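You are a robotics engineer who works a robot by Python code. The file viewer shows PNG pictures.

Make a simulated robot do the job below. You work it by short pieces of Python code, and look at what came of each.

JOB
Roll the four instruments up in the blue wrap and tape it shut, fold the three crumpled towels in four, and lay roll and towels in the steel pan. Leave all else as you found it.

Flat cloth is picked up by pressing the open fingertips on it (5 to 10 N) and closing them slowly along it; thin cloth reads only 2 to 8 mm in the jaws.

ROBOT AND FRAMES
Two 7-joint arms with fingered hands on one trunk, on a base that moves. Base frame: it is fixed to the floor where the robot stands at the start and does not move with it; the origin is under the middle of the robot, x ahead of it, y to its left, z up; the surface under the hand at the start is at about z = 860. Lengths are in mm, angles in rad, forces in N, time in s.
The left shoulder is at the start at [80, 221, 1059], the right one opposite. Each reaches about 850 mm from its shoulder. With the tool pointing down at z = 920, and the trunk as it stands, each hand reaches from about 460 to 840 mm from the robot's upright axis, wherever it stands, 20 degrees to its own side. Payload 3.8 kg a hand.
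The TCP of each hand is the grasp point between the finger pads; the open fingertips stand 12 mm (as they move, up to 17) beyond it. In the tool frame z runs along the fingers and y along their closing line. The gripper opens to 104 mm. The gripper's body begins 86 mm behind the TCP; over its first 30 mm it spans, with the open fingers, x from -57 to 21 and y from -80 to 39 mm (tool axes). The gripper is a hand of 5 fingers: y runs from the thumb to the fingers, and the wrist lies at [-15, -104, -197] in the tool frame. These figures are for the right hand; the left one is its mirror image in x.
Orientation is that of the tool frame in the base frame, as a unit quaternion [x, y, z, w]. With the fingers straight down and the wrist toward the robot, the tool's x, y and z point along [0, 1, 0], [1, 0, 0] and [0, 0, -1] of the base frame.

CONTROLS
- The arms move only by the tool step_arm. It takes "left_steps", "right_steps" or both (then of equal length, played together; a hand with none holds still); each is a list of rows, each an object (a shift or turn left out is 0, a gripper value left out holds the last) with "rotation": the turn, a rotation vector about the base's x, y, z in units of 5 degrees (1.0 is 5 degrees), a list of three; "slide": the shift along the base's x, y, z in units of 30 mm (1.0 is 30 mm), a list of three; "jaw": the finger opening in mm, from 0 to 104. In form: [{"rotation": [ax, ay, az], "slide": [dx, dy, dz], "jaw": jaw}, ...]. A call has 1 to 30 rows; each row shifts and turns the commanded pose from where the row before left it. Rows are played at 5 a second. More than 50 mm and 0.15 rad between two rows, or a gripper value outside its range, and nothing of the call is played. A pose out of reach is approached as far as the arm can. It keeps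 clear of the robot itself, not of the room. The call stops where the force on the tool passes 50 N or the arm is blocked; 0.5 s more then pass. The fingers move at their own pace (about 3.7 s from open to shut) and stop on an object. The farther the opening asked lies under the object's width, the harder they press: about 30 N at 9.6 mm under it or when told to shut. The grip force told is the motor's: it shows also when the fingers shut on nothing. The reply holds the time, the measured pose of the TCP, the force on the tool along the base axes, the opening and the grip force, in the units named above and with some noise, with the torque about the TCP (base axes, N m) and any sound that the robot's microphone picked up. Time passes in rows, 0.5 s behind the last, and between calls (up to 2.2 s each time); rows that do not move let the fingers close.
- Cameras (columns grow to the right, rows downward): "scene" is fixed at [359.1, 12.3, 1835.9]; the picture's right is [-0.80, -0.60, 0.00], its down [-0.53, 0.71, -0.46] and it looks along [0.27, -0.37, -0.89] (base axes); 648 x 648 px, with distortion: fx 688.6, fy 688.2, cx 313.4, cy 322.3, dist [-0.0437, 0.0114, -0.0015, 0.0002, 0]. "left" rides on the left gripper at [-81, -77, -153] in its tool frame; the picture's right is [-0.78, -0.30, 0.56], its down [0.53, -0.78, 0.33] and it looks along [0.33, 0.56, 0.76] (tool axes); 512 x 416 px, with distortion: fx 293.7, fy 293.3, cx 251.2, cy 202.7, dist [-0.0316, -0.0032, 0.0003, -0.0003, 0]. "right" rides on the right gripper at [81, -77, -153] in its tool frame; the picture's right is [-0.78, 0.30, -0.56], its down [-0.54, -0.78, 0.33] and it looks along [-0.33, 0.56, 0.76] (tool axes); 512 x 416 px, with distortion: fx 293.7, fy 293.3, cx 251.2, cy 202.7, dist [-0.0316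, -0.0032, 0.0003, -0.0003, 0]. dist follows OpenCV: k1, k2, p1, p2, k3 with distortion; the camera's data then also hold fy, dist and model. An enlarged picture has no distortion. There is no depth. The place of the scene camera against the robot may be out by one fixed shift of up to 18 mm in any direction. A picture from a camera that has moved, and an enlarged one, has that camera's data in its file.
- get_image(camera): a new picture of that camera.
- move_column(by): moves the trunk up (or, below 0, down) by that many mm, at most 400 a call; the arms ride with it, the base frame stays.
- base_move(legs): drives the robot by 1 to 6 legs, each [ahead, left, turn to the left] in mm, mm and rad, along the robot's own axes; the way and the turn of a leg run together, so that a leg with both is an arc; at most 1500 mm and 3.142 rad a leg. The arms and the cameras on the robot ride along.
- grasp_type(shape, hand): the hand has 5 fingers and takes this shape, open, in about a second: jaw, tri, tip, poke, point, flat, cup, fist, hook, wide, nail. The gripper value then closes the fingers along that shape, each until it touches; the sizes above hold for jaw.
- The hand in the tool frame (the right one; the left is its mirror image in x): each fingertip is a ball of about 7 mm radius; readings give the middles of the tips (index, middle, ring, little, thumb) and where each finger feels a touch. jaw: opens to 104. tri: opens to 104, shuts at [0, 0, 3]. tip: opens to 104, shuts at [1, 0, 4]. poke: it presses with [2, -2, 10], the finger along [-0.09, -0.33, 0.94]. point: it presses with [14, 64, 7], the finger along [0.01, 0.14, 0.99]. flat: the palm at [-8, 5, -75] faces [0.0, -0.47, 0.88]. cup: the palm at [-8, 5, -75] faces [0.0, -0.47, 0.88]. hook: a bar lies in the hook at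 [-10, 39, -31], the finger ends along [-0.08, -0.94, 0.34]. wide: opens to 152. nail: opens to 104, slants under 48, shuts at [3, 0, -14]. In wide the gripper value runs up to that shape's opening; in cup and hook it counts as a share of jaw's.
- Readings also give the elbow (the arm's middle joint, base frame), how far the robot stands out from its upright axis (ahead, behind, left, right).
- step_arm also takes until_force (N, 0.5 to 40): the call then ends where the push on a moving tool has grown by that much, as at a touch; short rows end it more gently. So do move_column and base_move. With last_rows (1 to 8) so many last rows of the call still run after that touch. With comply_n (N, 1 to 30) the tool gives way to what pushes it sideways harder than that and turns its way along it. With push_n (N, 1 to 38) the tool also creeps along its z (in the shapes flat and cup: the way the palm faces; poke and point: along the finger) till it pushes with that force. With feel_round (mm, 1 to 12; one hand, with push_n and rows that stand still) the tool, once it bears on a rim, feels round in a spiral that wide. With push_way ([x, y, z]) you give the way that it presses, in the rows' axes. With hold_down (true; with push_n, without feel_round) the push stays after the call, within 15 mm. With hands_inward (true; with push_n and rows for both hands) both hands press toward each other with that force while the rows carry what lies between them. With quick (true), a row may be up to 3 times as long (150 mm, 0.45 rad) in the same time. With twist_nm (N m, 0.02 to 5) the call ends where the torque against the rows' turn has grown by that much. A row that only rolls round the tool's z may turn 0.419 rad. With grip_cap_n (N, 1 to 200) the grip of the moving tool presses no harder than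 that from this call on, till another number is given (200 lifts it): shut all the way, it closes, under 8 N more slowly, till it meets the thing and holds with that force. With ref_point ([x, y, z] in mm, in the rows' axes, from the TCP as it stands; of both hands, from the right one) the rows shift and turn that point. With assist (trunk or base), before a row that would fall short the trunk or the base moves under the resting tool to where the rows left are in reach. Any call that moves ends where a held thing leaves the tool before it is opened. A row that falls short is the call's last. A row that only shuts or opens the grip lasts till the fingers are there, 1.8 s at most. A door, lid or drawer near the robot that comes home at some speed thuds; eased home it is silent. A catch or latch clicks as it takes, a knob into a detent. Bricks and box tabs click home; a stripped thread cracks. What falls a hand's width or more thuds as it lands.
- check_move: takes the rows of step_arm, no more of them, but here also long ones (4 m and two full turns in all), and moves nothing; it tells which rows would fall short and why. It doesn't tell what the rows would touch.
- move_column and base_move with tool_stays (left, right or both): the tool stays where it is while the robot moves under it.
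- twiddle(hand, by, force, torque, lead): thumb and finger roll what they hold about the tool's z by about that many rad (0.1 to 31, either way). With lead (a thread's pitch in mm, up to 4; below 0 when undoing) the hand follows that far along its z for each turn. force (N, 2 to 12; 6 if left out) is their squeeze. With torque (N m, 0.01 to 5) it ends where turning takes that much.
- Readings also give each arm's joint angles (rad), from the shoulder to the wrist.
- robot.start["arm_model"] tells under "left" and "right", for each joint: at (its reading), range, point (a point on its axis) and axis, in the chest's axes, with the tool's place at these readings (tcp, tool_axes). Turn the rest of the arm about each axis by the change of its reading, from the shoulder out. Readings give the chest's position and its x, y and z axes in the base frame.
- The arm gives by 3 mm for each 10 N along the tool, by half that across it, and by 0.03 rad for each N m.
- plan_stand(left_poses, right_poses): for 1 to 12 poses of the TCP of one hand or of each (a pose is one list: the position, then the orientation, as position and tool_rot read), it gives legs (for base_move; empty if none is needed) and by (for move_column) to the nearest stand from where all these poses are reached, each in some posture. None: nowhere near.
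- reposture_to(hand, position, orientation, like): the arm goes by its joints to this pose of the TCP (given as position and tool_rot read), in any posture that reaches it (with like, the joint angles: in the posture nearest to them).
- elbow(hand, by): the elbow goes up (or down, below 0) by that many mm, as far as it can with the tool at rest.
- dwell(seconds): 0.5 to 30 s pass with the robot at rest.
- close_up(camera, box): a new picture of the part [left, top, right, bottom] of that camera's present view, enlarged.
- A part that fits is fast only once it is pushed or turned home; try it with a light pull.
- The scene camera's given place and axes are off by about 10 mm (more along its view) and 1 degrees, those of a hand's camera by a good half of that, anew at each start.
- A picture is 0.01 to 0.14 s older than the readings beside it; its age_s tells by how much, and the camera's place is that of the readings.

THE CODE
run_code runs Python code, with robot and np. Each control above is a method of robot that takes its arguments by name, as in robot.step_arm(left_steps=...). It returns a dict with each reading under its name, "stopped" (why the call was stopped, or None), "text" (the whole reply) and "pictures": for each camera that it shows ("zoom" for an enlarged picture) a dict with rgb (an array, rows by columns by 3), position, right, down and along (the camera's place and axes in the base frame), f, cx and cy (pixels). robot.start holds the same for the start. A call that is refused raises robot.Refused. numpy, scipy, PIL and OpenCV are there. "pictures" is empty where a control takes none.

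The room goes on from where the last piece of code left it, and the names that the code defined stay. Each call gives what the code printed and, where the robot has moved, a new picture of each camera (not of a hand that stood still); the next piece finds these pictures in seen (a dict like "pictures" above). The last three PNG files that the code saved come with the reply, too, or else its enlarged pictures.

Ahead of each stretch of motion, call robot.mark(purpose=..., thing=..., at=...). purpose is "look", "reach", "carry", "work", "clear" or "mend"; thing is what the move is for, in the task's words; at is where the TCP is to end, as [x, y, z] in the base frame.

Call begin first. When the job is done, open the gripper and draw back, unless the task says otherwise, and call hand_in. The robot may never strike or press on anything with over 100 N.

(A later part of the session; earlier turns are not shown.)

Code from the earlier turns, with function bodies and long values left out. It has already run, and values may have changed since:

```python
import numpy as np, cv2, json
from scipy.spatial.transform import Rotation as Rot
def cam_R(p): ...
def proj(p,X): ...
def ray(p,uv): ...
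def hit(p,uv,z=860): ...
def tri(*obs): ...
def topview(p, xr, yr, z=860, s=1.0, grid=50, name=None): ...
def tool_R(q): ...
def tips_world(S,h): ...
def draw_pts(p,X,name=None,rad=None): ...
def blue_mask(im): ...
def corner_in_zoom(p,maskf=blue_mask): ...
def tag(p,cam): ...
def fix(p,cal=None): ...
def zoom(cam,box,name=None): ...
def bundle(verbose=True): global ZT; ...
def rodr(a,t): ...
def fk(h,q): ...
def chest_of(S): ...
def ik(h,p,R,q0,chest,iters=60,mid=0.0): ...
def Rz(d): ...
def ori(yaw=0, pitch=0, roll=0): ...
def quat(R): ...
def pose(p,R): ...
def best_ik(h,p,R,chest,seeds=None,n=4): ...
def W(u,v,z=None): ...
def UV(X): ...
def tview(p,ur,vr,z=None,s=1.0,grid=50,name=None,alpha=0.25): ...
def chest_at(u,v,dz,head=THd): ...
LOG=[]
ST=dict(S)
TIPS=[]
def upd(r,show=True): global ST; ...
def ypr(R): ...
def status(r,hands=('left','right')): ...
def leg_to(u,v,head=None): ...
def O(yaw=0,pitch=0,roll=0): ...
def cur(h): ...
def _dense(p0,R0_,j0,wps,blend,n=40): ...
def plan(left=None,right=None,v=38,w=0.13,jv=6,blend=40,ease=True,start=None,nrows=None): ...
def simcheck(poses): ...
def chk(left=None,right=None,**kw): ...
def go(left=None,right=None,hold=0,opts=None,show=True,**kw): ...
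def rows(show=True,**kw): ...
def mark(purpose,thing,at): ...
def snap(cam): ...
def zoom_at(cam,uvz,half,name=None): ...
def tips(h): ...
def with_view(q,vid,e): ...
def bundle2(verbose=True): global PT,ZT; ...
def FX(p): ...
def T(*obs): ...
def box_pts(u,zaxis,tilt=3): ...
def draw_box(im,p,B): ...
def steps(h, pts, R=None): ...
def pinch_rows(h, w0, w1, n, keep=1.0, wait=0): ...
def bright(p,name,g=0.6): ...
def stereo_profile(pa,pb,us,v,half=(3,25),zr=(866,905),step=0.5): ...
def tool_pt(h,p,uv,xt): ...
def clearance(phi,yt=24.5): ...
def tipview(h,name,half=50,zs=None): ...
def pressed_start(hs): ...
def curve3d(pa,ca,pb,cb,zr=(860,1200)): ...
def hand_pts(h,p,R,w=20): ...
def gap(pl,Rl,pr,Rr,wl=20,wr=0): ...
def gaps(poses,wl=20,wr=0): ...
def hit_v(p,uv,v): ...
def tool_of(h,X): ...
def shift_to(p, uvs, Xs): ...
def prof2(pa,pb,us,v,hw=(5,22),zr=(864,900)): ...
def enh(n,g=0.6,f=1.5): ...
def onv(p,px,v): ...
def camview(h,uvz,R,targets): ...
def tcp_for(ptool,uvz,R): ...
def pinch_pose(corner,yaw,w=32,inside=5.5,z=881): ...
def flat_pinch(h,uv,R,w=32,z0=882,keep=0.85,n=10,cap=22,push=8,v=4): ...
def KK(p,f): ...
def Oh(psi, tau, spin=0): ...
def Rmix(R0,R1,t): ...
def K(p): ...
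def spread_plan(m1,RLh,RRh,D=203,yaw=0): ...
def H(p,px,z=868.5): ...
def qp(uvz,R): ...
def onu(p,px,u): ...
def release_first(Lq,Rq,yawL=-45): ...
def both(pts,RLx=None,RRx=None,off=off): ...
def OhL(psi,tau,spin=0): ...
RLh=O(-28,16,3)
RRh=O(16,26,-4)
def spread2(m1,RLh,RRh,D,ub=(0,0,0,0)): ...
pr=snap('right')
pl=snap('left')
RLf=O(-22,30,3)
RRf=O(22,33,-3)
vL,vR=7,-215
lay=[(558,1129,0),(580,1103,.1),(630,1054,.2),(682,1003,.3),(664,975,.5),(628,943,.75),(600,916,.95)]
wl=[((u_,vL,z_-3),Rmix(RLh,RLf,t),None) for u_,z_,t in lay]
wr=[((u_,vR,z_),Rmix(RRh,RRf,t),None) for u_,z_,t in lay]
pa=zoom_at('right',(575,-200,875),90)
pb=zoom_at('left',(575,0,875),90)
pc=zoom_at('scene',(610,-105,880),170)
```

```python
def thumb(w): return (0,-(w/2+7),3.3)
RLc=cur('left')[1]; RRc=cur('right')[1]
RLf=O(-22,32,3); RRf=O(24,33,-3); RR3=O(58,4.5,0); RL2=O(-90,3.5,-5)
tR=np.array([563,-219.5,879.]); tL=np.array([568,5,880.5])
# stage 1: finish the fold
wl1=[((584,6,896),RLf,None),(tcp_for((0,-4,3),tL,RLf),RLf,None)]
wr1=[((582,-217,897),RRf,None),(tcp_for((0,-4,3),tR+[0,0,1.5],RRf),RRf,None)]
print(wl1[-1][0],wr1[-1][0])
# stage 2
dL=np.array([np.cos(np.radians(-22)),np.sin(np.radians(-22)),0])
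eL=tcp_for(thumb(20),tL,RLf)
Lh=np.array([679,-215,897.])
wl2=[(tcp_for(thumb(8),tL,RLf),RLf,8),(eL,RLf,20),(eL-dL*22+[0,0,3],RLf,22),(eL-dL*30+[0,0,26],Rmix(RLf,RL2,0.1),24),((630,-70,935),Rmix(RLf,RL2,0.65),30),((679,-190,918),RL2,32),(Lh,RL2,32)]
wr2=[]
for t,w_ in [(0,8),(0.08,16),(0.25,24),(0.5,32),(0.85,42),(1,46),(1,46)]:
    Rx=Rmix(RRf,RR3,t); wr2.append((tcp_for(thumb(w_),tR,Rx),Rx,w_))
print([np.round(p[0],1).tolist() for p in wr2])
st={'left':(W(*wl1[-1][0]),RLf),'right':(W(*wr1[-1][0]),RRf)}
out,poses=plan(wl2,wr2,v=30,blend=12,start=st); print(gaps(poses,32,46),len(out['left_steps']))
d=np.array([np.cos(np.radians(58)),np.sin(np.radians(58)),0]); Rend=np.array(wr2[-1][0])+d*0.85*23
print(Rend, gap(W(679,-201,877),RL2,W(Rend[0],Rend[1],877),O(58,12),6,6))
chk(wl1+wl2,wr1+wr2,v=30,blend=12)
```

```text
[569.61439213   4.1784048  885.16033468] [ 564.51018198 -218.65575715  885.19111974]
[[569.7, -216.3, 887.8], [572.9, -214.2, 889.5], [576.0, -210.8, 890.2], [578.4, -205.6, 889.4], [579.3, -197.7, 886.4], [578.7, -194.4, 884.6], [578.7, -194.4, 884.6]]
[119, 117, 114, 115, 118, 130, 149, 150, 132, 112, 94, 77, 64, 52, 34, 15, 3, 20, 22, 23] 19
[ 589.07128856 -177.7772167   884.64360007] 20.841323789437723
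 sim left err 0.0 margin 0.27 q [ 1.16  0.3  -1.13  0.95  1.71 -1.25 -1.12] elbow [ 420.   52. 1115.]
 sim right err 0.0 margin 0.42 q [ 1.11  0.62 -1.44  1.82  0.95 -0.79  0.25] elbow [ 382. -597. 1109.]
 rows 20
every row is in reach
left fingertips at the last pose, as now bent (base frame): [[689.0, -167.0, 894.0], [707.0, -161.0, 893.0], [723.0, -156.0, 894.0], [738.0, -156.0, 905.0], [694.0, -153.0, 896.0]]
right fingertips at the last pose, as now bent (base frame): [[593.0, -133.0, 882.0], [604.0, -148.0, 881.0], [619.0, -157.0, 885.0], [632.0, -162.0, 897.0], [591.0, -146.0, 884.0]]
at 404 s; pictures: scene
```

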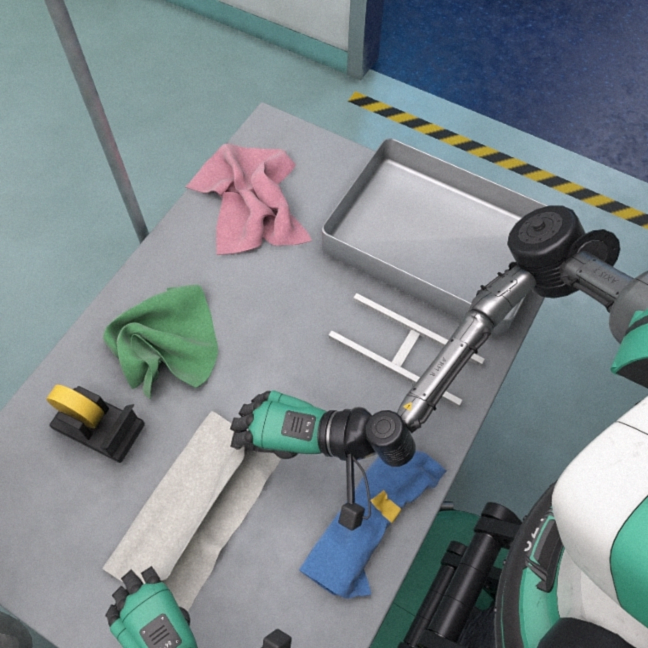

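```python
def disp_gap(poses,h='left',w=32):
    g=[]
    for p,Rr in zip(*poses[h]):
        A,ra=hand_pts(h,p,Rr.as_matrix(),w); A=UV(A)
        lo=np.array([752,-180,866]); hi=np.array([892,-93,965])
        d=np.linalg.norm(np.maximum(0,np.maximum(lo-A,A-hi)),axis=1)-ra; g.append(round(d.min()))
    return g
wl2=[(tcp_for(thumb(8),tL,RLf),RLf,8),(eL,RLf,20),(eL-dL*22+[0,0,3],RLf,22),(eL-dL*30+[0,0,26],Rmix(RLf,RL2,0.1),24),((668,-45,935),Rmix(RLf,RL2,0.8),30),((686,-150,915),RL2,32),((681,-215,897),RL2,32)]
out,poses=plan(wl2,wr2,v=30,blend=12,start=st); print(gaps(poses,32,46),len(out['left_steps'])); print(disp_gap(poses))
print([round(UV(p)[1]) for p in poses['left'][0]])
```

```text
[119, 117, 114, 115, 118, 130, 150, 151, 139, 126, 115, 105, 98, 94, 92, 78, 54, 32, 22, 26, 27, 25] 21
[174, 172, 168, 166, 167, 179, 188, 187, 170, 146, 123, 100, 78, 56, 36, 21, 18, 15, 11, 14, 18, 17]
[4, 3, 2, 1, 1, 6, 9, 10, 3, -4, -12, -19, -27, -34, -42, -63, -90, -118, -146, -174, -201, -215]
at 404 s; pictures: none, as the robot has not moved
```

```python
mark('work','white towel',(565,-219,885))
r=go(wl1,wr1,v=14,blend=12,show=False)
mark('reach','white towel',(681,-215,897))
r=go(wl2,wr2,v=30,blend=12)
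print(tips('right'),tips('left'))
pa=zoom_at('right',(578,-195,875),70); bright(pa,'a.png',0.7)
pb=tipview('left','b.png',half=60,zs=872)
pc=zoom_at('scene',(620,-105,880),170); bright(pc,'c.png',0.9)
```

```text
t 411.1 stopped: None
  left uvz [ 681.3 -216.   896.4] ypr [-90.1   3.5  -5. ] F [-0.1, 0.1, -0.2] w 33.5 gf 0.1 q [ 1.07  0.23 -0.9   0.93  1.5  -1.35 -1.12]
  right uvz [ 578.8 -193.9  884.5] ypr [58.2  4.9  0.1] F [0.0, 0.0, -0.2] w 44.1 gf 0.0 q [ 1.61  0.56 -2.01  1.82  0.99 -0.46  0.62]
  extra {"left joints allow a turn about the tool's z of": [0.349, -3.142], "right joints allow a turn about the tool's z of": [2.793, -0.175]}
[[ 589.7 -165.6  882.7]
 [ 604.3 -173.9  882.9]
 [ 618.5 -183.2  886.8]
 [ 631.  -189.7  899.2]
 [ 562.3 -220.1  879.2]] [[ 675.2 -238.9  894.2]
 [ 692.1 -239.1  893.1]
 [ 708.5 -240.   894.3]
 [ 725.4 -241.3  906.4]
 [ 681.  -191.3  891.7]]
at 411 s; pictures: scene, right, left, a.png, b.png, c.png
```

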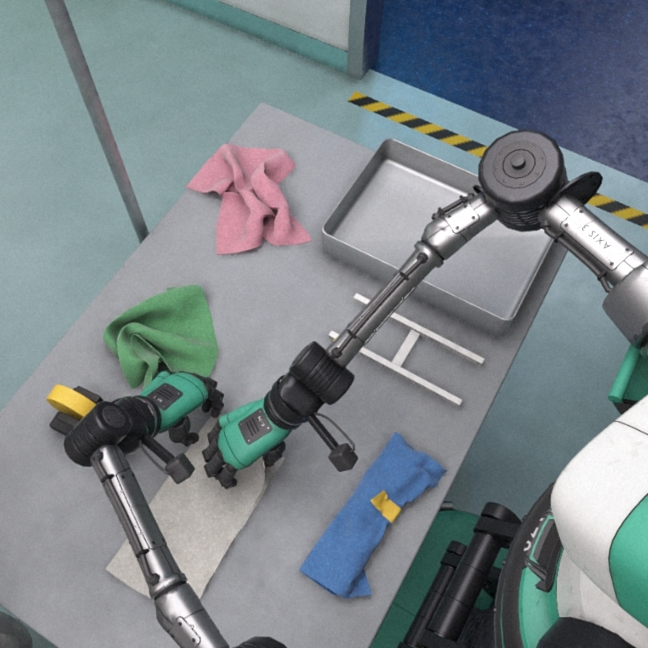

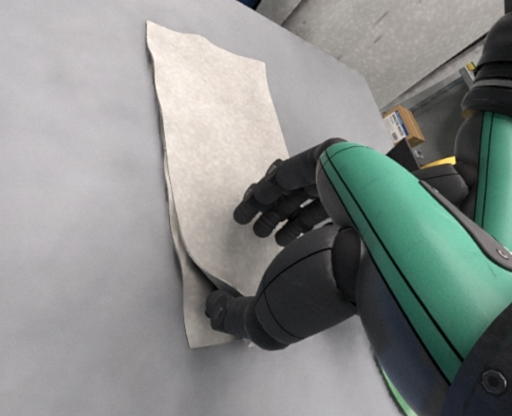

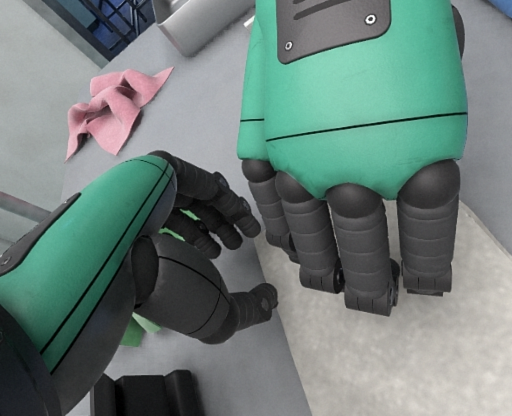

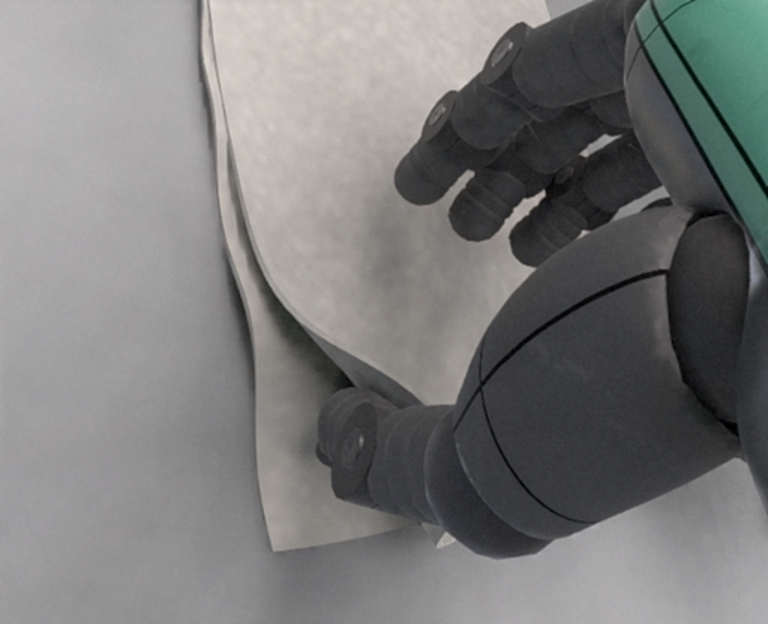

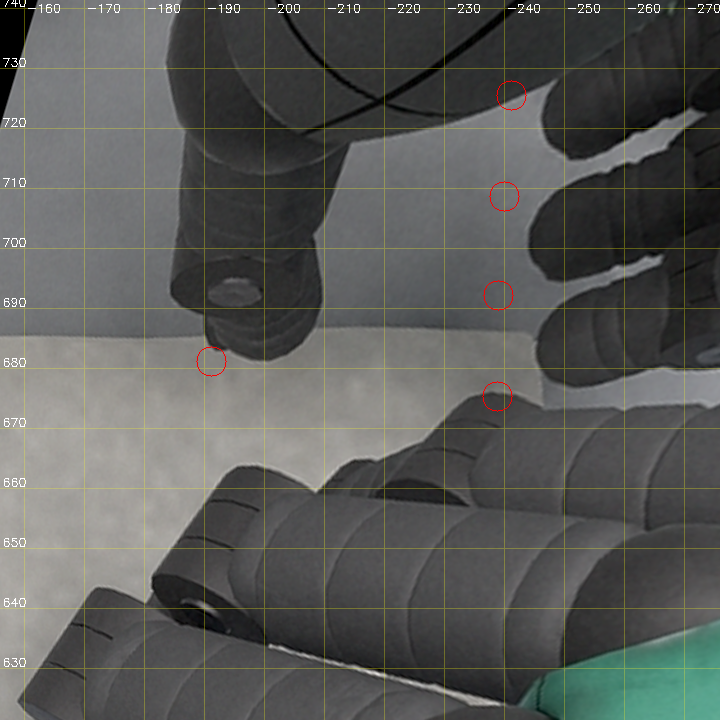

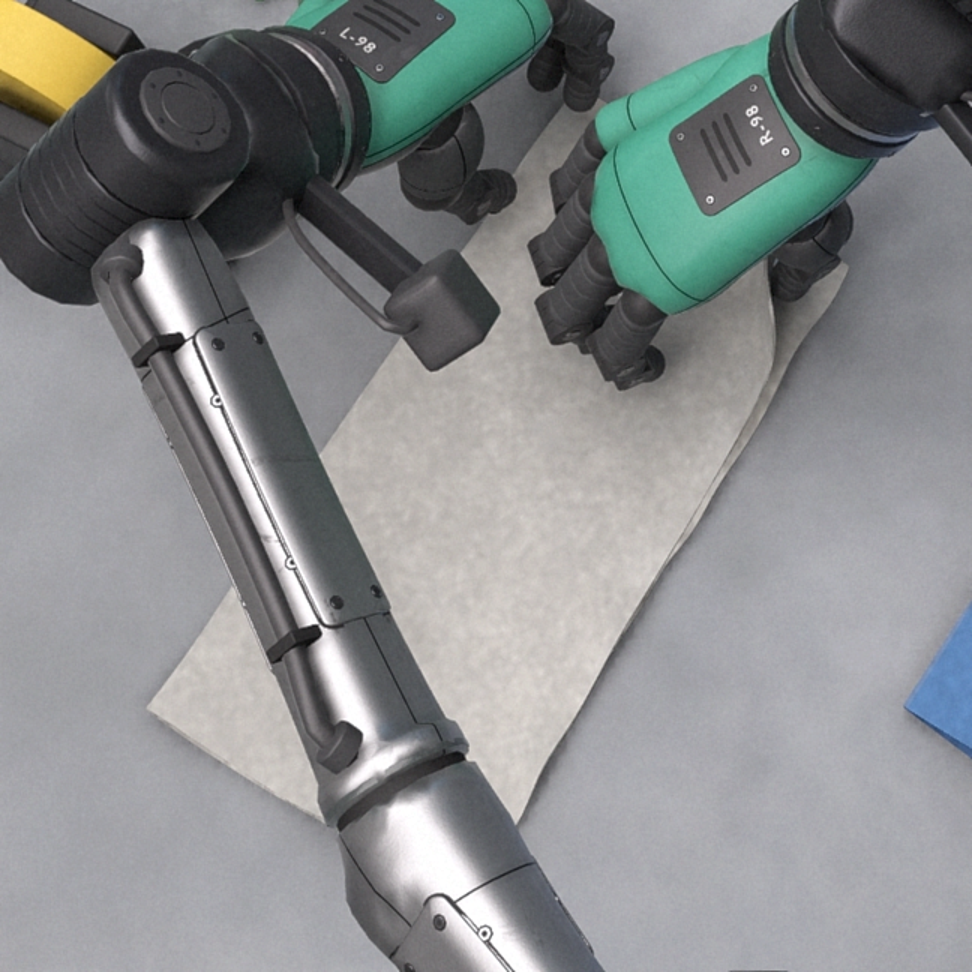

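```python
def pinch_rows2(h,w0,n,keep,wait,p0,dz=4.6,pmax=13):
    p,R=cur(h); d=R[:,1].copy(); d[2]=0; d/=np.linalg.norm(d); ax=np.array([d[1],-d[0],0]); out=[{} for _ in range(wait)]; pp=p0
    for w in np.linspace(w0,0,n+1)[1:]:
        pn=max(p0,min(pmax,np.degrees(np.arcsin(dz/(w+14)))))
        out.append({'slide':[float(x) for x in d*keep*w0/n/2/30],'rotation':[float(x) for x in ax*(pn-pp)/5],'jaw':float(max(w,0))}); pp=pn
    return out
# sign check of the tilt
Rt=Rot.from_rotvec(np.sum([r_.get('rotation',[0,0,0]) for r_ in pinch_rows2('right',44,12,0.85,5,4.5)],0)*np.radians(5)).as_matrix()@RR3; print(ypr(Rt))
assert ypr(Rt)[1]>10
mark('reach','white towel',(589,-178,878))
Rp=UV(cur('right')[0])
r=go([((678,-215,883.5),RL2,None)],[((Rp[0],Rp[1],881.5),RR3,None)],v=4.5,show=False)
r=rows(left_steps=pinch_rows('left',32,0,10,keep=-0.85,wait=7)+[{}],right_steps=pinch_rows2('right',44,12,0.85,5,4.5)+[{}],push_n=8,grip_cap_n=24)
print(tips('right'),tips('left'))
pa=zoom_at('right',(585,-185,875),70); bright(pa,'a.png',0.7)
pb=zoom_at('left',(660,-200,875),75); bright(pb,'b.png',0.7)
```

```text
[57.99545666 12.99994913  0.02978412]
t 416.3 stopped: None
  left uvz [ 677.  -203.   875.9] ypr [-90.1   3.9  -4.8] F [0.7, -1.3, 8.4] w 5.9 gf 23.4 q [ 1.02  0.26 -0.88  0.93  1.5  -1.34 -1.17]
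  right uvz [ 588.4 -176.6  871.7] ypr [58.2 13.1 -0.2] F [-0.5, -2.2, 7.9] w 7.8 gf 23.7 q [ 1.42  0.58 -1.9   1.78  0.71 -0.39  0.72]
  extra {"left joints allow a turn about the tool's z of": [0.349, -3.142], "right joints allow a turn about the tool's z of": [2.967, -0.349]}
[[ 588.5 -163.   871.1]
 [ 603.8 -173.8  871.7]
 [ 615.4 -184.3  873.7]
 [ 627.4 -194.4  885.5]
 [ 586.5 -176.2  872.4]] [[ 669.1 -215.1  873.8]
 [ 687.6 -211.2  872.4]
 [ 705.1 -207.5  872.1]
 [ 721.2 -210.   884.6]
 [ 674.5 -201.4  876.1]]
at 417 s; pictures: scene, right, left, a.png, b.png
```

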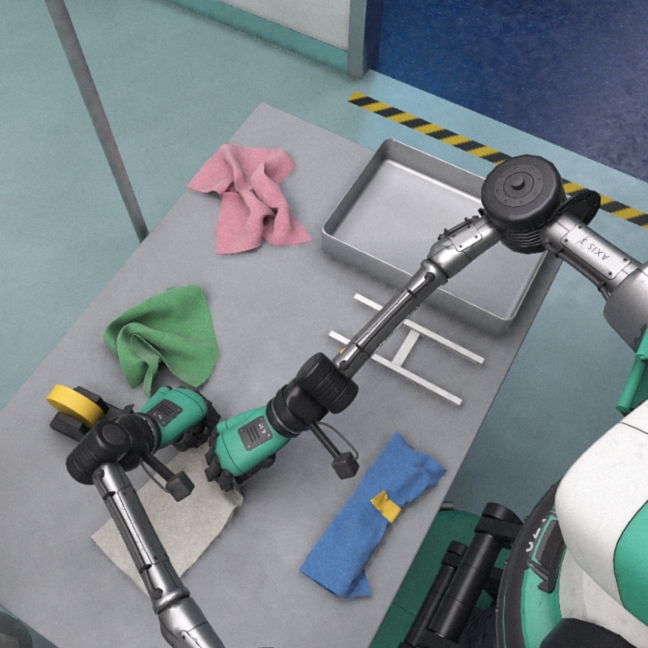

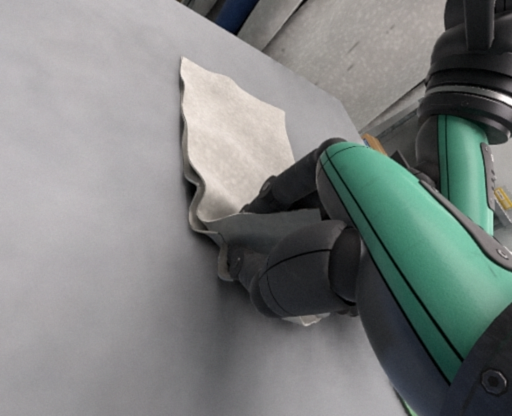

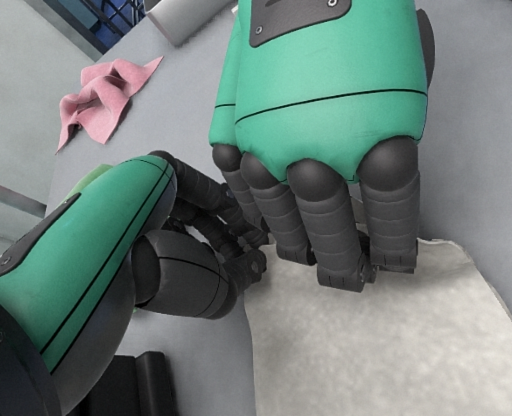

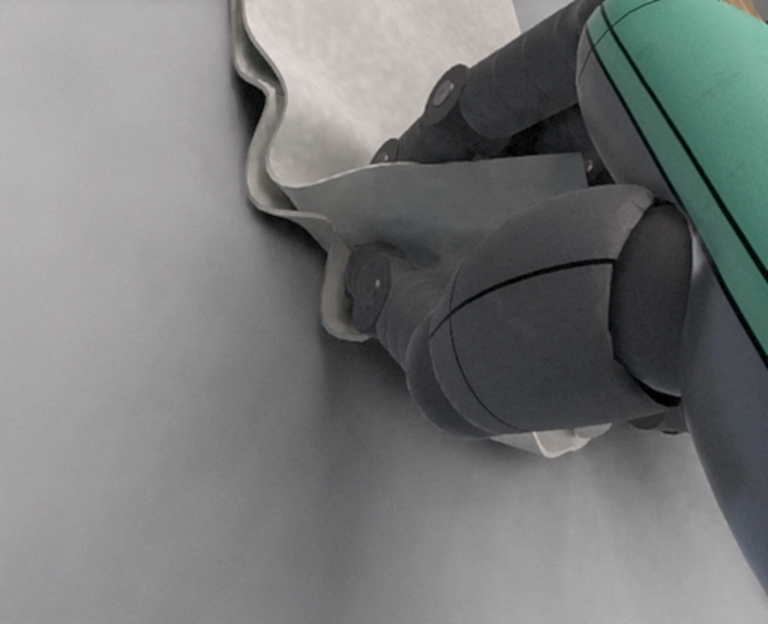

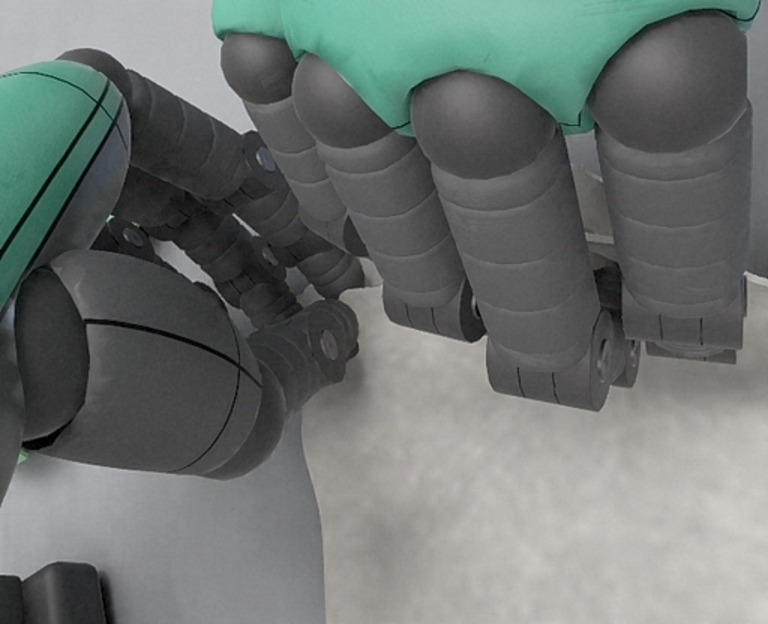

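```python
mark('work','white towel',(408,-68,1120))
RR4=O(58,13,0)
r=go([((675,-200,908),RL2,None)],[((589,-176,906),RR4,None)],v=9,start=pressed_start(['left','right']))
print(tips('right'),tips('left'))
pa=zoom_at('right',(585,-185,895),70); bright(pa,'a.png',0.7)
pb=zoom_at('left',(660,-200,895),75); bright(pb,'b.png',0.7)
```

```text
t 418.3 stopped: None
  left uvz [ 674.7 -198.2  906.6] ypr [-90.1   3.1  -5.1] F [-0.1, 0.1, -0.2] w 3.5 gf 24.0 q [ 1.04  0.29 -0.87  1.03  1.49 -1.39 -1.09]
  right uvz [ 589.6 -176.8  904.6] ypr [58.1 12.8 -0.2] F [0.7, -0.6, -0.3] w 4.7 gf 24.1 q [ 1.52  0.6  -1.9   1.84  0.81 -0.42  0.69]
  extra {"left joints allow a turn about the tool's z of": [0.524, -3.316], "right joints allow a turn about the tool's z of": [2.793, -0.349]}
[[ 591.5 -164.4  904.3]
 [ 604.2 -174.6  903.9]
 [ 615.7 -186.8  905.9]
 [ 628.8 -194.6  918.4]
 [ 589.2 -175.5  905.5]] [[ 668.2 -209.9  903.5]
 [ 684.6 -205.5  903.3]
 [ 702.6 -201.1  903.5]
 [ 718.3 -202.8  914.9]
 [ 673.8 -196.1  906.2]]
at 419 s; pictures: scene, right, left, a.png, b.png
```

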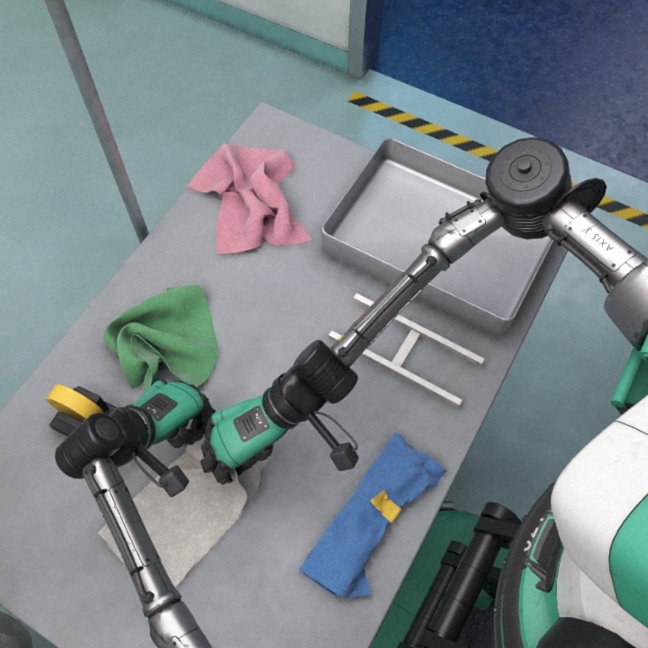

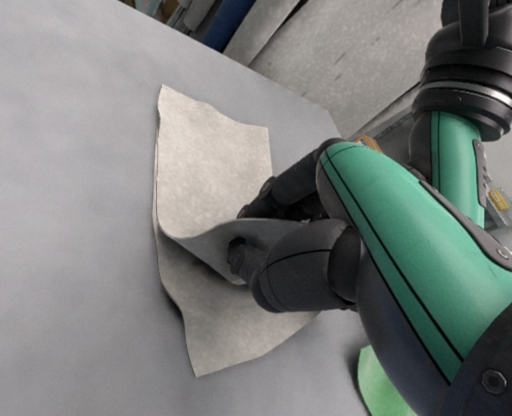

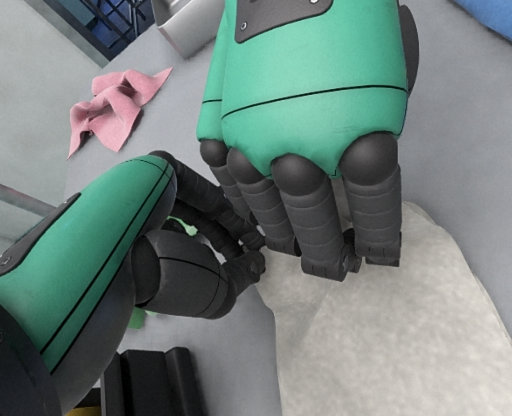

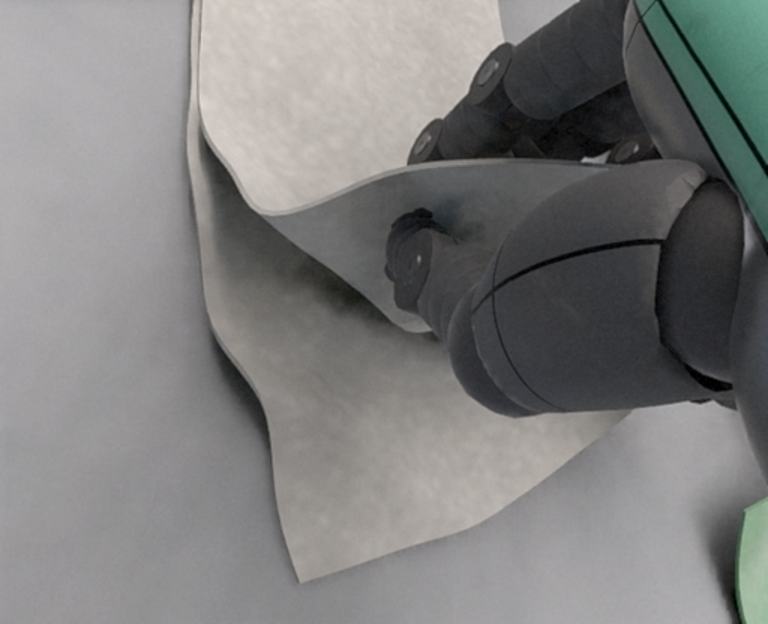

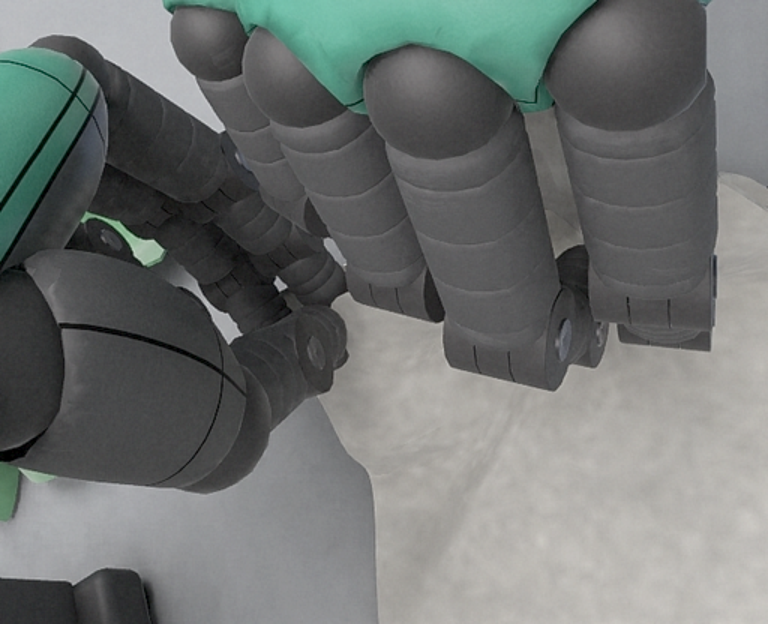

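```python
print([k for k in LOG[-1].keys()])
D_=[(w,t) for h,s,w,t in TIPS if h=='right' and s=='jaw']
seenw=set()
for w,t in sorted(D_,key=lambda x:x[0]):
    k=round(w)
    if k in seenw: continue
    seenw.add(k); print(round(w,1),np.round(t[[0,1,2,4]],1).tolist())
print(set((h,s) for h,s,w,t in TIPS))
for h,s,w,t in TIPS:
    if s!='jaw' and (h,s,round(w/8)) not in seenw: seenw.add((h,s,round(w/8))); print(h,s,w,np.round(t).tolist())
for l in LOG[-4:]: print(l['t'],l.get('right_wrist_force'),{k:v for k,v in l.items() if 'orque' in k})
```

```text
['stopped', 'text', 't', 'left_position', 'left_tool_rot', 'left_wrist_force', 'left_moment', 'left_grip_width', 'left_grip_force', 'left_shape', 'left_fingertips', 'left_joint angles', 'left_elbow', 'right_position', 'right_tool_rot', 'right_wrist_force', 'right_moment', 'right_grip_width', 'right_grip_force', 'right_shape', 'right_fingertips', 'right_joint angles', 'right_elbow', "left joints allow a turn about the tool's z of", "right joints allow a turn about the tool's z of", 'trunk travel left (down, up)', 'robot x, y, heading', 'stands out', 'chest position', 'chest axes']
0.0 [[5.8, 9.3, 4.3], [-11.3, 5.8, 2.6], [-28.3, 2.6, 0.6], [-0.1, -0.9, 1.7]]
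1.6 [[4.8, 6.3, 4.1], [-11.5, 4.7, 2.7], [-28.1, 1.1, 0.8], [-0.3, -4.5, 0.7]]
2.7 [[6.3, 8.2, 3.2], [-10.1, 5.3, 1.8], [-27.8, 3.8, 0.3], [-0.1, 2.9, -1.3]]
3.5 [[5.4, 9.2, 3.8], [-10.5, 5.2, 1.6], [-27.7, 1.8, 0.0], [1.7, -2.3, -0.8]]
4.7 [[5.0, 11.2, 2.8], [-11.2, 9.2, 2.9], [-27.4, 5.5, 0.0], [1.1, 1.1, -0.7]]
5.5 [[5.6, 8.6, 2.9], [-10.5, 5.2, 1.6], [-27.0, 5.1, -0.3], [1.0, -3.2, 0.3]]
6.6 [[5.1, 12.5, 4.9], [-11.1, 9.2, 3.3], [-27.7, 10.5, -0.5], [4.1, -5.7, 0.5]]
7.8 [[7.1, 11.2, 3.2], [-11.6, 10.3, 2.4], [-27.0, 8.0, -0.1], [1.8, -0.5, -0.8]]
8.6 [[2.4, 10.7, 2.0], [-10.6, 9.7, 3.5], [-27.7, 10.5, -0.5], [2.2, -6.4, 1.0]]
10.1 [[5.6, 11.7, 3.2], [-10.0, 9.6, 2.8], [-27.7, 10.5, -0.5], [2.7, -7.6, 0.6]]
12.1 [[5.6, 11.7, 3.2], [-11.5, 12.2, 2.9], [-27.9, 14.0, -1.4], [1.3, -9.3, 1.5]]
18.3 [[5.7, 15.8, 4.0], [-11.4, 17.4, 3.0], [-26.5, 17.0, -0.3], [0.5, -16.6, 2.2]]
18.7 [[6.5, 16.9, 3.8], [-11.1, 17.3, 3.8], [-27.8, 17.3, 0.5], [0.0, -17.6, 2.9]]
19.5 [[5.7, 15.8, 4.0], [-11.2, 15.9, 3.1], [-27.9, 15.6, -0.3], [-0.1, -19.0, 3.3]]
24.2 [[5.4, 22.0, 4.0], [-11.3, 23.6, 5.1], [-26.1, 15.7, -0.8], [0.4, -17.2, 2.1]]
25.4 [[5.9, 19.4, 4.5], [-11.4, 19.1, 3.4], [-27.0, 19.6, -0.7], [0.5, -19.2, 3.2]]
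26.5 [[6.2, 20.0, 3.1], [-10.9, 20.0, 2.7], [-27.7, 19.7, 0.1], [0.7, -16.0, 2.2]]
27.3 [[5.6, 19.8, 3.2], [-11.1, 19.5, 2.1], [-26.1, 20.3, -0.1], [0.2, -19.1, 1.6]]
30.4 [[6.1, 23.2, 3.7], [-11.2, 23.1, 5.0], [-27.7, 23.7, 0.9], [-1.1, -23.9, 3.6]]
31.2 [[6.2, 22.2, 3.7], [-10.7, 22.3, 4.0], [-25.9, 22.7, -0.5], [0.1, -22.4, 2.9]]
31.6 [[6.4, 23.3, 4.3], [-11.0, 24.2, 3.8], [-27.3, 23.2, -0.5], [-0.7, -23.1, 3.0]]
32.8 [[6.1, 22.5, 3.5], [-11.2, 23.9, 3.7], [-27.7, 23.7, -0.1], [0.1, -24.3, 2.3]]
33.5 [[5.8, 24.0, 3.8], [-10.5, 24.4, 3.3], [-28.2, 25.8, -0.8], [0.4, -24.8, 3.2]]
34.7 [[6.8, 25.4, 3.5], [-11.5, 24.3, 3.9], [-28.4, 25.0, 0.2], [-0.5, -24.6, 2.8]]
35.5 [[6.9, 24.6, 4.8], [-11.1, 24.8, 3.8], [-28.0, 24.8, -0.2], [-1.0, -25.4, 2.9]]
38.6 [[6.7, 28.8, 5.0], [-11.4, 27.8, 3.5], [-27.1, 26.2, 0.3], [-0.6, -33.1, 3.2]]
39.8 [[6.3, 26.8, 3.5], [-10.2, 27.3, 4.4], [-28.0, 28.2, 0.1], [-0.3, -27.9, 3.0]]
40.6 [[6.3, 26.4, 3.4], [-11.5, 27.4, 3.5], [-27.8, 26.7, 0.1], [-0.3, -27.9, 2.5]]
42.5 [[6.0, 28.2, 4.1], [-11.9, 29.4, 4.8], [-28.3, 29.1, 0.5], [-0.2, -29.5, 2.9]]
44.1 [[5.7, 29.5, 4.4], [-11.1, 30.1, 4.2], [-28.1, 30.1, 0.2], [0.2, -31.3, 2.6]]
44.9 [[5.8, 31.9, 4.0], [-10.3, 32.7, 3.9], [-27.4, 30.1, -0.9], [0.8, -29.1, 2.7]]
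45.6 [[6.0, 30.3, 4.0], [-11.0, 29.9, 3.9], [-28.2, 31.5, -0.3], [-0.2, -30.6, 3.0]]
49.5 [[6.2, 31.6, 3.7], [-11.0, 32.1, 4.0], [-28.1, 33.3, -0.1], [-0.2, -33.1, 3.7]]
53.4 [[5.6, 33.5, 3.8], [-10.9, 33.8, 4.0], [-28.4, 34.9, -0.2], [0.3, -34.9, 3.1]]
55.0 [[6.0, 33.5, 3.6], [-10.9, 35.3, 3.6], [-27.2, 35.2, 0.6], [0.1, -34.9, 2.5]]
61.6 [[6.1, 38.5, 3.9], [-11.0, 37.6, 4.1], [-28.1, 39.5, -0.2], [-0.2, -39.4, 3.5]]
64.0 [[6.2, 35.7, 3.7], [-11.5, 35.8, 4.2], [-28.0, 36.4, -0.6], [-1.5, -44.5, 2.2]]
65.5 [[6.4, 39.9, 4.2], [-11.3, 40.3, 4.6], [-27.6, 41.4, -0.2], [-0.3, -42.2, 3.2]]
79.6 [[5.7, 45.4, 5.0], [-10.7, 46.3, 3.2], [-28.4, 45.9, 0.2], [0.2, -46.3, 3.3]]
83.9 [[6.2, 48.1, 4.6], [-10.7, 47.9, 3.8], [-26.8, 49.1, 0.3], [0.3, -48.0, 3.1]]
103.7 [[6.4, 58.4, 2.9], [-10.9, 58.7, 3.1], [-27.9, 59.2, 0.5], [-0.2, -59.4, 2.3]]
{('right', 'jaw'), ('left', 'jaw'), ('left', 'tip')}
left tip 99.8 [[0.0, 55.0, 3.0], [9.0, -4.0, -45.0], [25.0, -7.0, -53.0], [38.0, -10.0, -56.0], [-0.0, -59.0, 2.0]]
left tip 28.1 [[-1.0, 21.0, 5.0], [10.0, -4.0, -47.0], [24.0, -7.0, -56.0], [36.0, -8.0, -62.0], [-0.0, -22.0, 3.0]]
left tip 21.4 [[-0.0, 18.0, 4.0], [10.0, -4.0, -47.0], [25.0, -6.0, -55.0], [36.0, -8.0, -62.0], [-0.0, -19.0, 3.0]]
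left tip 0.0 [[-1.0, 5.0, 5.0], [9.0, -4.0, -50.0], [25.0, -7.0, -58.0], [36.0, -7.0, -64.0], [-0.0, -6.0, 4.0]]
411.1 [0.0, 0.0, -0.2] {}
412.2 [-0.1, -0.4, -0.1] {}
416.3 [-0.5, -2.2, 7.9] {}
418.3 [0.7, -0.6, -0.3] {}
at 419 s; pictures: none, as the robot has not moved
```

```python
print([H(pa,K(p)).tolist() for p in [(300,582),(272,480),(268,420),(210,325),(195,200),(400,548),(480,525),(630,412)]])
for l in LOG[-6:]+[LOG[117]]:
    R_=tool_R(l['right_tool_rot']); print(l['t'],l['right_wrist_force'],l['right_moment'],'tool-x moment',round(float(np.array(l['right_moment'])@R_[:,0]),3),'w',l['right_grip_width'])
print(LOG[-2]['text'][:1800])
```

```text
[[567.6, -233.9], [564.8, -213.4], [566.0, -200.9], [555.2, -178.2], [555.6, -147.0], [594.3, -233.9], [619.9, -234.8], [694.6, -217.9]]
403.9 [-0.2, -0.3, -0.7] [0.09, -0.06, 0.05] tool-x moment -0.095 w 0.0
405.2 [-0.1, 0.0, -0.6] [0.09, -0.03, 0.06] tool-x moment -0.071 w 0.0
411.1 [0.0, 0.0, -0.2] [0.03, 0.03, 0.01] tool-x moment -0.013 w 44.1
412.2 [-0.1, -0.4, -0.1] [0.07, -0.01, 0.0] tool-x moment -0.067 w 44.1
416.3 [-0.5, -2.2, 7.9] [0.09, -0.01, 0.02] tool-x moment -0.085 w 7.8
418.3 [0.7, -0.6, -0.3] [0.12, 0.02, 0.03] tool-x moment -0.098 w 4.7
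351.5 [-0.2, -1.9, 8.0] [0.13, -0.04, 0.0] tool-x moment -0.131 w 7.0
t: 416.3
left_position: [692.0, -143.8, 875.9]
left_tool_rot: [0.998, 0.041, -0.04, 0.036]
left_wrist_force: [0.7, -1.3, 8.4]
left_moment: [-0.06, 0.01, 0.04]
left_grip_width: 5.9
left_grip_force: 23.4
left_shape: jaw
left_fingertips: [[-7.6, 12.0, 3.6], [10.9, 7.9, 3.2], [28.3, 4.2, 1.8], [43.4, 7.5, -11.8], [-2.5, -1.6, -0.1]]
left_joint angles: [1.023, 0.255, -0.881, 0.93, 1.497, -1.335, -1.168]
left_elbow: [401.0, 77.0, 1084.0]
right_position: [601.4, -125.2, 871.7]
right_tool_rot: [0.231, 0.966, 0.111, 0.028]
right_wrist_force: [-0.5, -2.2, 7.9]
right_moment: [0.09, -0.01, 0.02]
right_grip_width: 7.8
right_grip_force: 23.7
right_shape: jaw
right_fingertips: [[7.1, 11.2, 3.2], [-11.6, 10.3, 2.4], [-27.0, 8.0, -0.1], [-42.6, 8.5, -12.1], [1.8, -0.5, -0.8]]
right_joint angles: [1.424, 0.583, -1.897, 1.782, 0.709, -0.387, 0.723]
right_elbow: [461.1, -550.9, 1170.9]
left joints allow a turn about the tool's z of: [0.349, -3.142]
right joints allow a turn about the tool's z of: [2.967, -0.349]
trunk travel left (down, up): [-307.0, 150.0]
robot x, y, heading: [151.4, -220.3, 0.086]
stands out: [620.0, 370.0, 360.0, 430.0]
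chest position: [137.9, -220.4, 1235.3]
chest axes: [[0.9943, 0.0881, -0.0593], [-0.0882, 0.9961, 0.0005], [0.0591, 0.0047, 0.9982]]
at 419 s; pictures: none, as the robot has not moved
```

```python
F=np.array([601.5,-162,0.]); pts=[]
for w_,zf,yw,pt in [(None,898,60,12),(None,891,62,10),(10,886,64,8),(16,883,66,6),(22,882,67,5),(28,881,68,4),(34,881,68,3.3),(40,881,68,2.8),(45,881,68,2.6),(48,880.5,68,2.6),(None,879,68,2.6)]:
    Rx=O(yw,pt,0); ww=5 if (w_ is None and zf>885) else (48 if w_ is None else w_)
    pts.append((tcp_for((0,ww/2+7,4),F+[0,0,zf],Rx),w_,Rx))
Lq=[(np.array([675+3*t,-198.5-2*t,906.6-(906.6-884)*t]),None,RL2) for t in [0.3,0.6,0.85,1,1,1,1,1,1,1,1]]
print([round(gap(W(*a[0]),RL2,W(*b[0]),b[2],4,b[1] or 48)) for a,b in zip(Lq,pts)], gap(W(678,-200.5,884),RL2,W(598,-172,878),O(68,11),4,6))
print(np.round(pts[-1][0],1))
```

```text
[4, 4, 9, 8, 8, 8, 8, 9, 9, 10, 10] 7.886476952400521
[ 589.8 -190.9  881.6]
at 419 s; pictures: none, as the robot has not moved
```

```python
Lq=[(np.array([676+5*t,-198.5-2*t,906.6-(906.6-884)*t]),None,RL2) for t in [0.5,0.8,1,1,1,1,1,1,1,1,1]]
mark('mend','white towel',(590,-191,878))
r=rows(left_steps=steps('left',Lq),right_steps=steps('right',pts))
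def mx(h='right'): return round(float(np.array(ST[h+'_moment'])@cur(h)[1][:,0]),3)
m0=mx(); print('m0',m0,tips('right'))
pa=zoom_at('right',(590,-190,875),70); bright(pa,'a.png',0.7)
```

```text
t 421.1 stopped: None
  left uvz [ 680.9 -200.1  883.4] ypr [-89.9   3.8  -5.4] F [-0.1, 0.0, 0.3] w 3.5 gf 24.0 q [ 1.04  0.25 -0.87  0.91  1.49 -1.36 -1.16]
  right uvz [ 589.6 -190.4  882.3] ypr [67.8  2.9  0.3] F [0.1, -0.2, -0.1] w 46.8 gf 0.1 q [ 1.74  0.44 -2.16  1.69  1.56 -0.32  0.07]
  extra {"left joints allow a turn about the tool's z of": [0.349, -1.92], "right joints allow a turn about the tool's z of": [0.0, 0.0]}
m0 -0.032 [[ 596.  -159.1  879.4]
 [ 611.5 -165.5  879.4]
 [ 627.2 -172.   883.9]
 [ 641.  -175.7  896.1]
 [ 577.2 -220.4  877.9]]
at 421 s; pictures: scene, right, left, a.png
```

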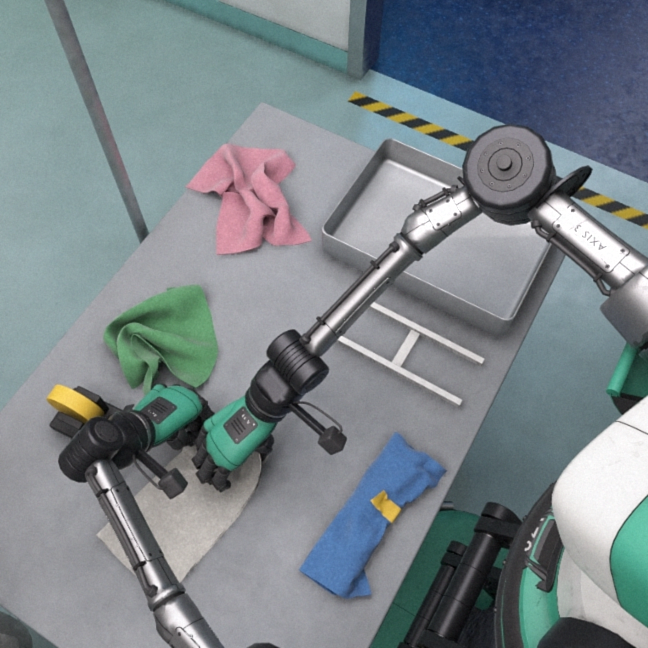

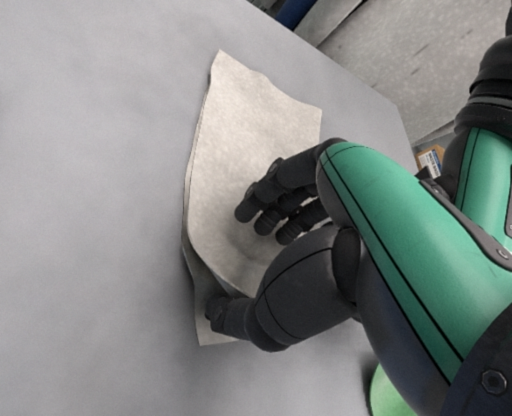

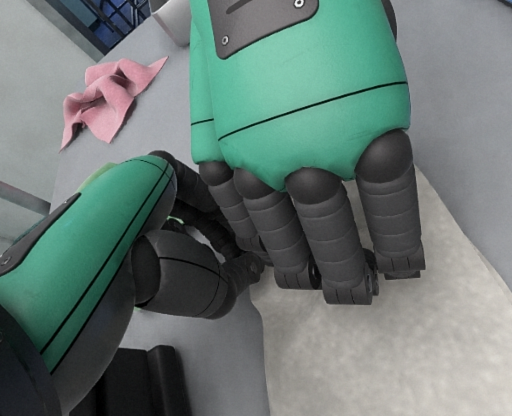

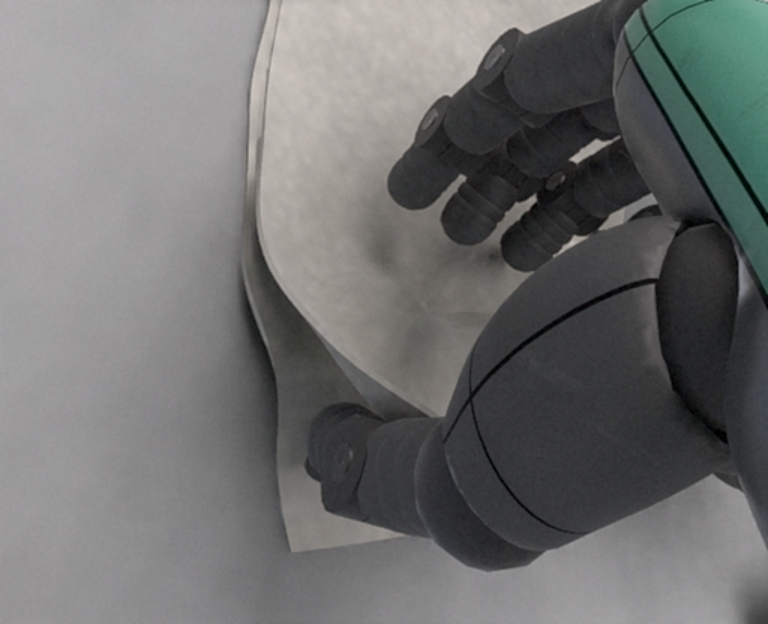

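```python
r=rows(right_steps=[{} for _ in range(6)],push_n=14)
print('m',mx(),ST['right_moment'],tips('right'), round(float(np.array(ST['right_moment'])@cur('right')[1][:,1]),3))
pa=zoom_at('right',(590,-190,875),70); bright(pa,'a.png',0.7)
```

```text
t 422.9 stopped: None
  right uvz [ 589.7 -189.1  873.9] ypr [67.8  2.  -0.2] F [-0.2, -1.6, 15.4] w 48.8 gf 0.1 q [ 1.72  0.42 -2.17  1.66  1.54 -0.33  0.08]
  extra {'left_mean force': [-0.01, 0.03, 0.05], 'right_mean force': [-0.26, -1.11, 10.75], "right joints allow a turn about the tool's z of": [0.0, 0.0]}
m 0.56 [-0.53, 0.18, 0.01] [[ 596.2 -157.9  870.5]
 [ 611.6 -164.3  870.6]
 [ 627.5 -169.8  875.1]
 [ 641.1 -174.2  887.6]
 [ 578.  -220.7  869.7]] 0.015
at 423 s; pictures: scene, right, a.png
```

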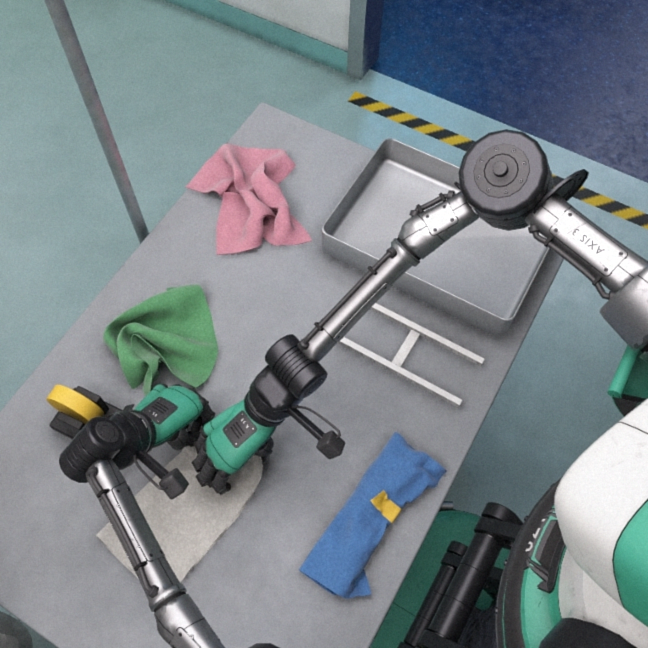

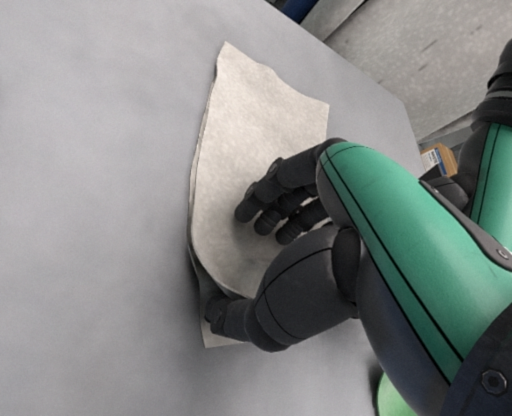

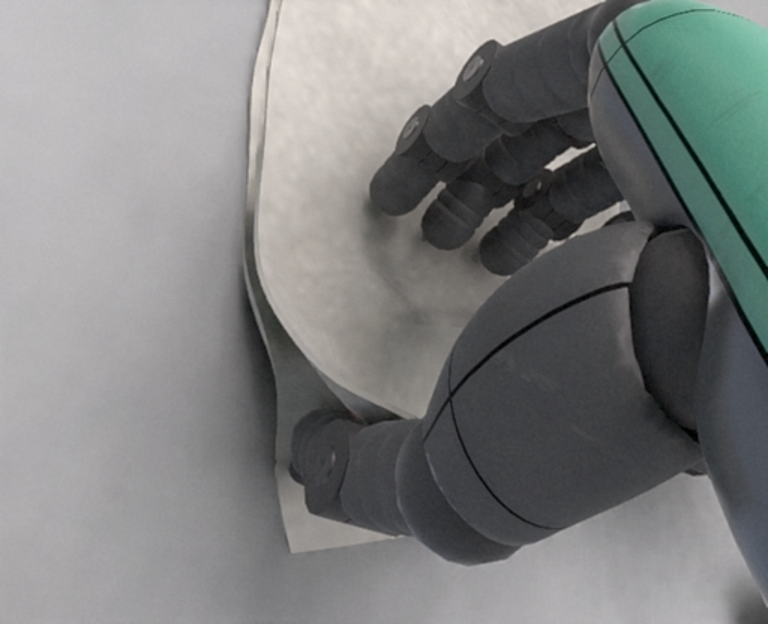

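```python
def tilt(deg,h='right',push=14,n=3):
    p,R=cur(h); d=R[:,1].copy(); d[2]=0; d/=np.linalg.norm(d); ax=np.array([d[1],-d[0],0])
    r=rows(show=False,**{h+'_steps':[{'rotation':[float(x) for x in ax*deg/5]}]+[{} for _ in range(n-1)]},push_n=push)
    print(deg,'pitch',ypr(cur(h)[1]).round(2),'F',ST[h+'_wrist_force'],'m',mx(h),'z',UV(cur(h)[0]).round(1)); return mx(h)
m=tilt(-2.0)
if m>0.25: m=tilt(-1.5)
pa=zoom_at('right',(590,-190,875),70); bright(pa,'a.png',0.7)
```

```text
-2.0 pitch [67.92  0.49 -0.16] F [0.4, -2.5, 12.6] m 0.29 z [ 590.8 -189.3  873.3]
-1.5 pitch [67.92  0.15 -0.21] F [0.3, -1.1, 14.4] m -0.236 z [ 591.4 -188.2  873.1]
at 425 s; pictures: scene, right, a.png
```

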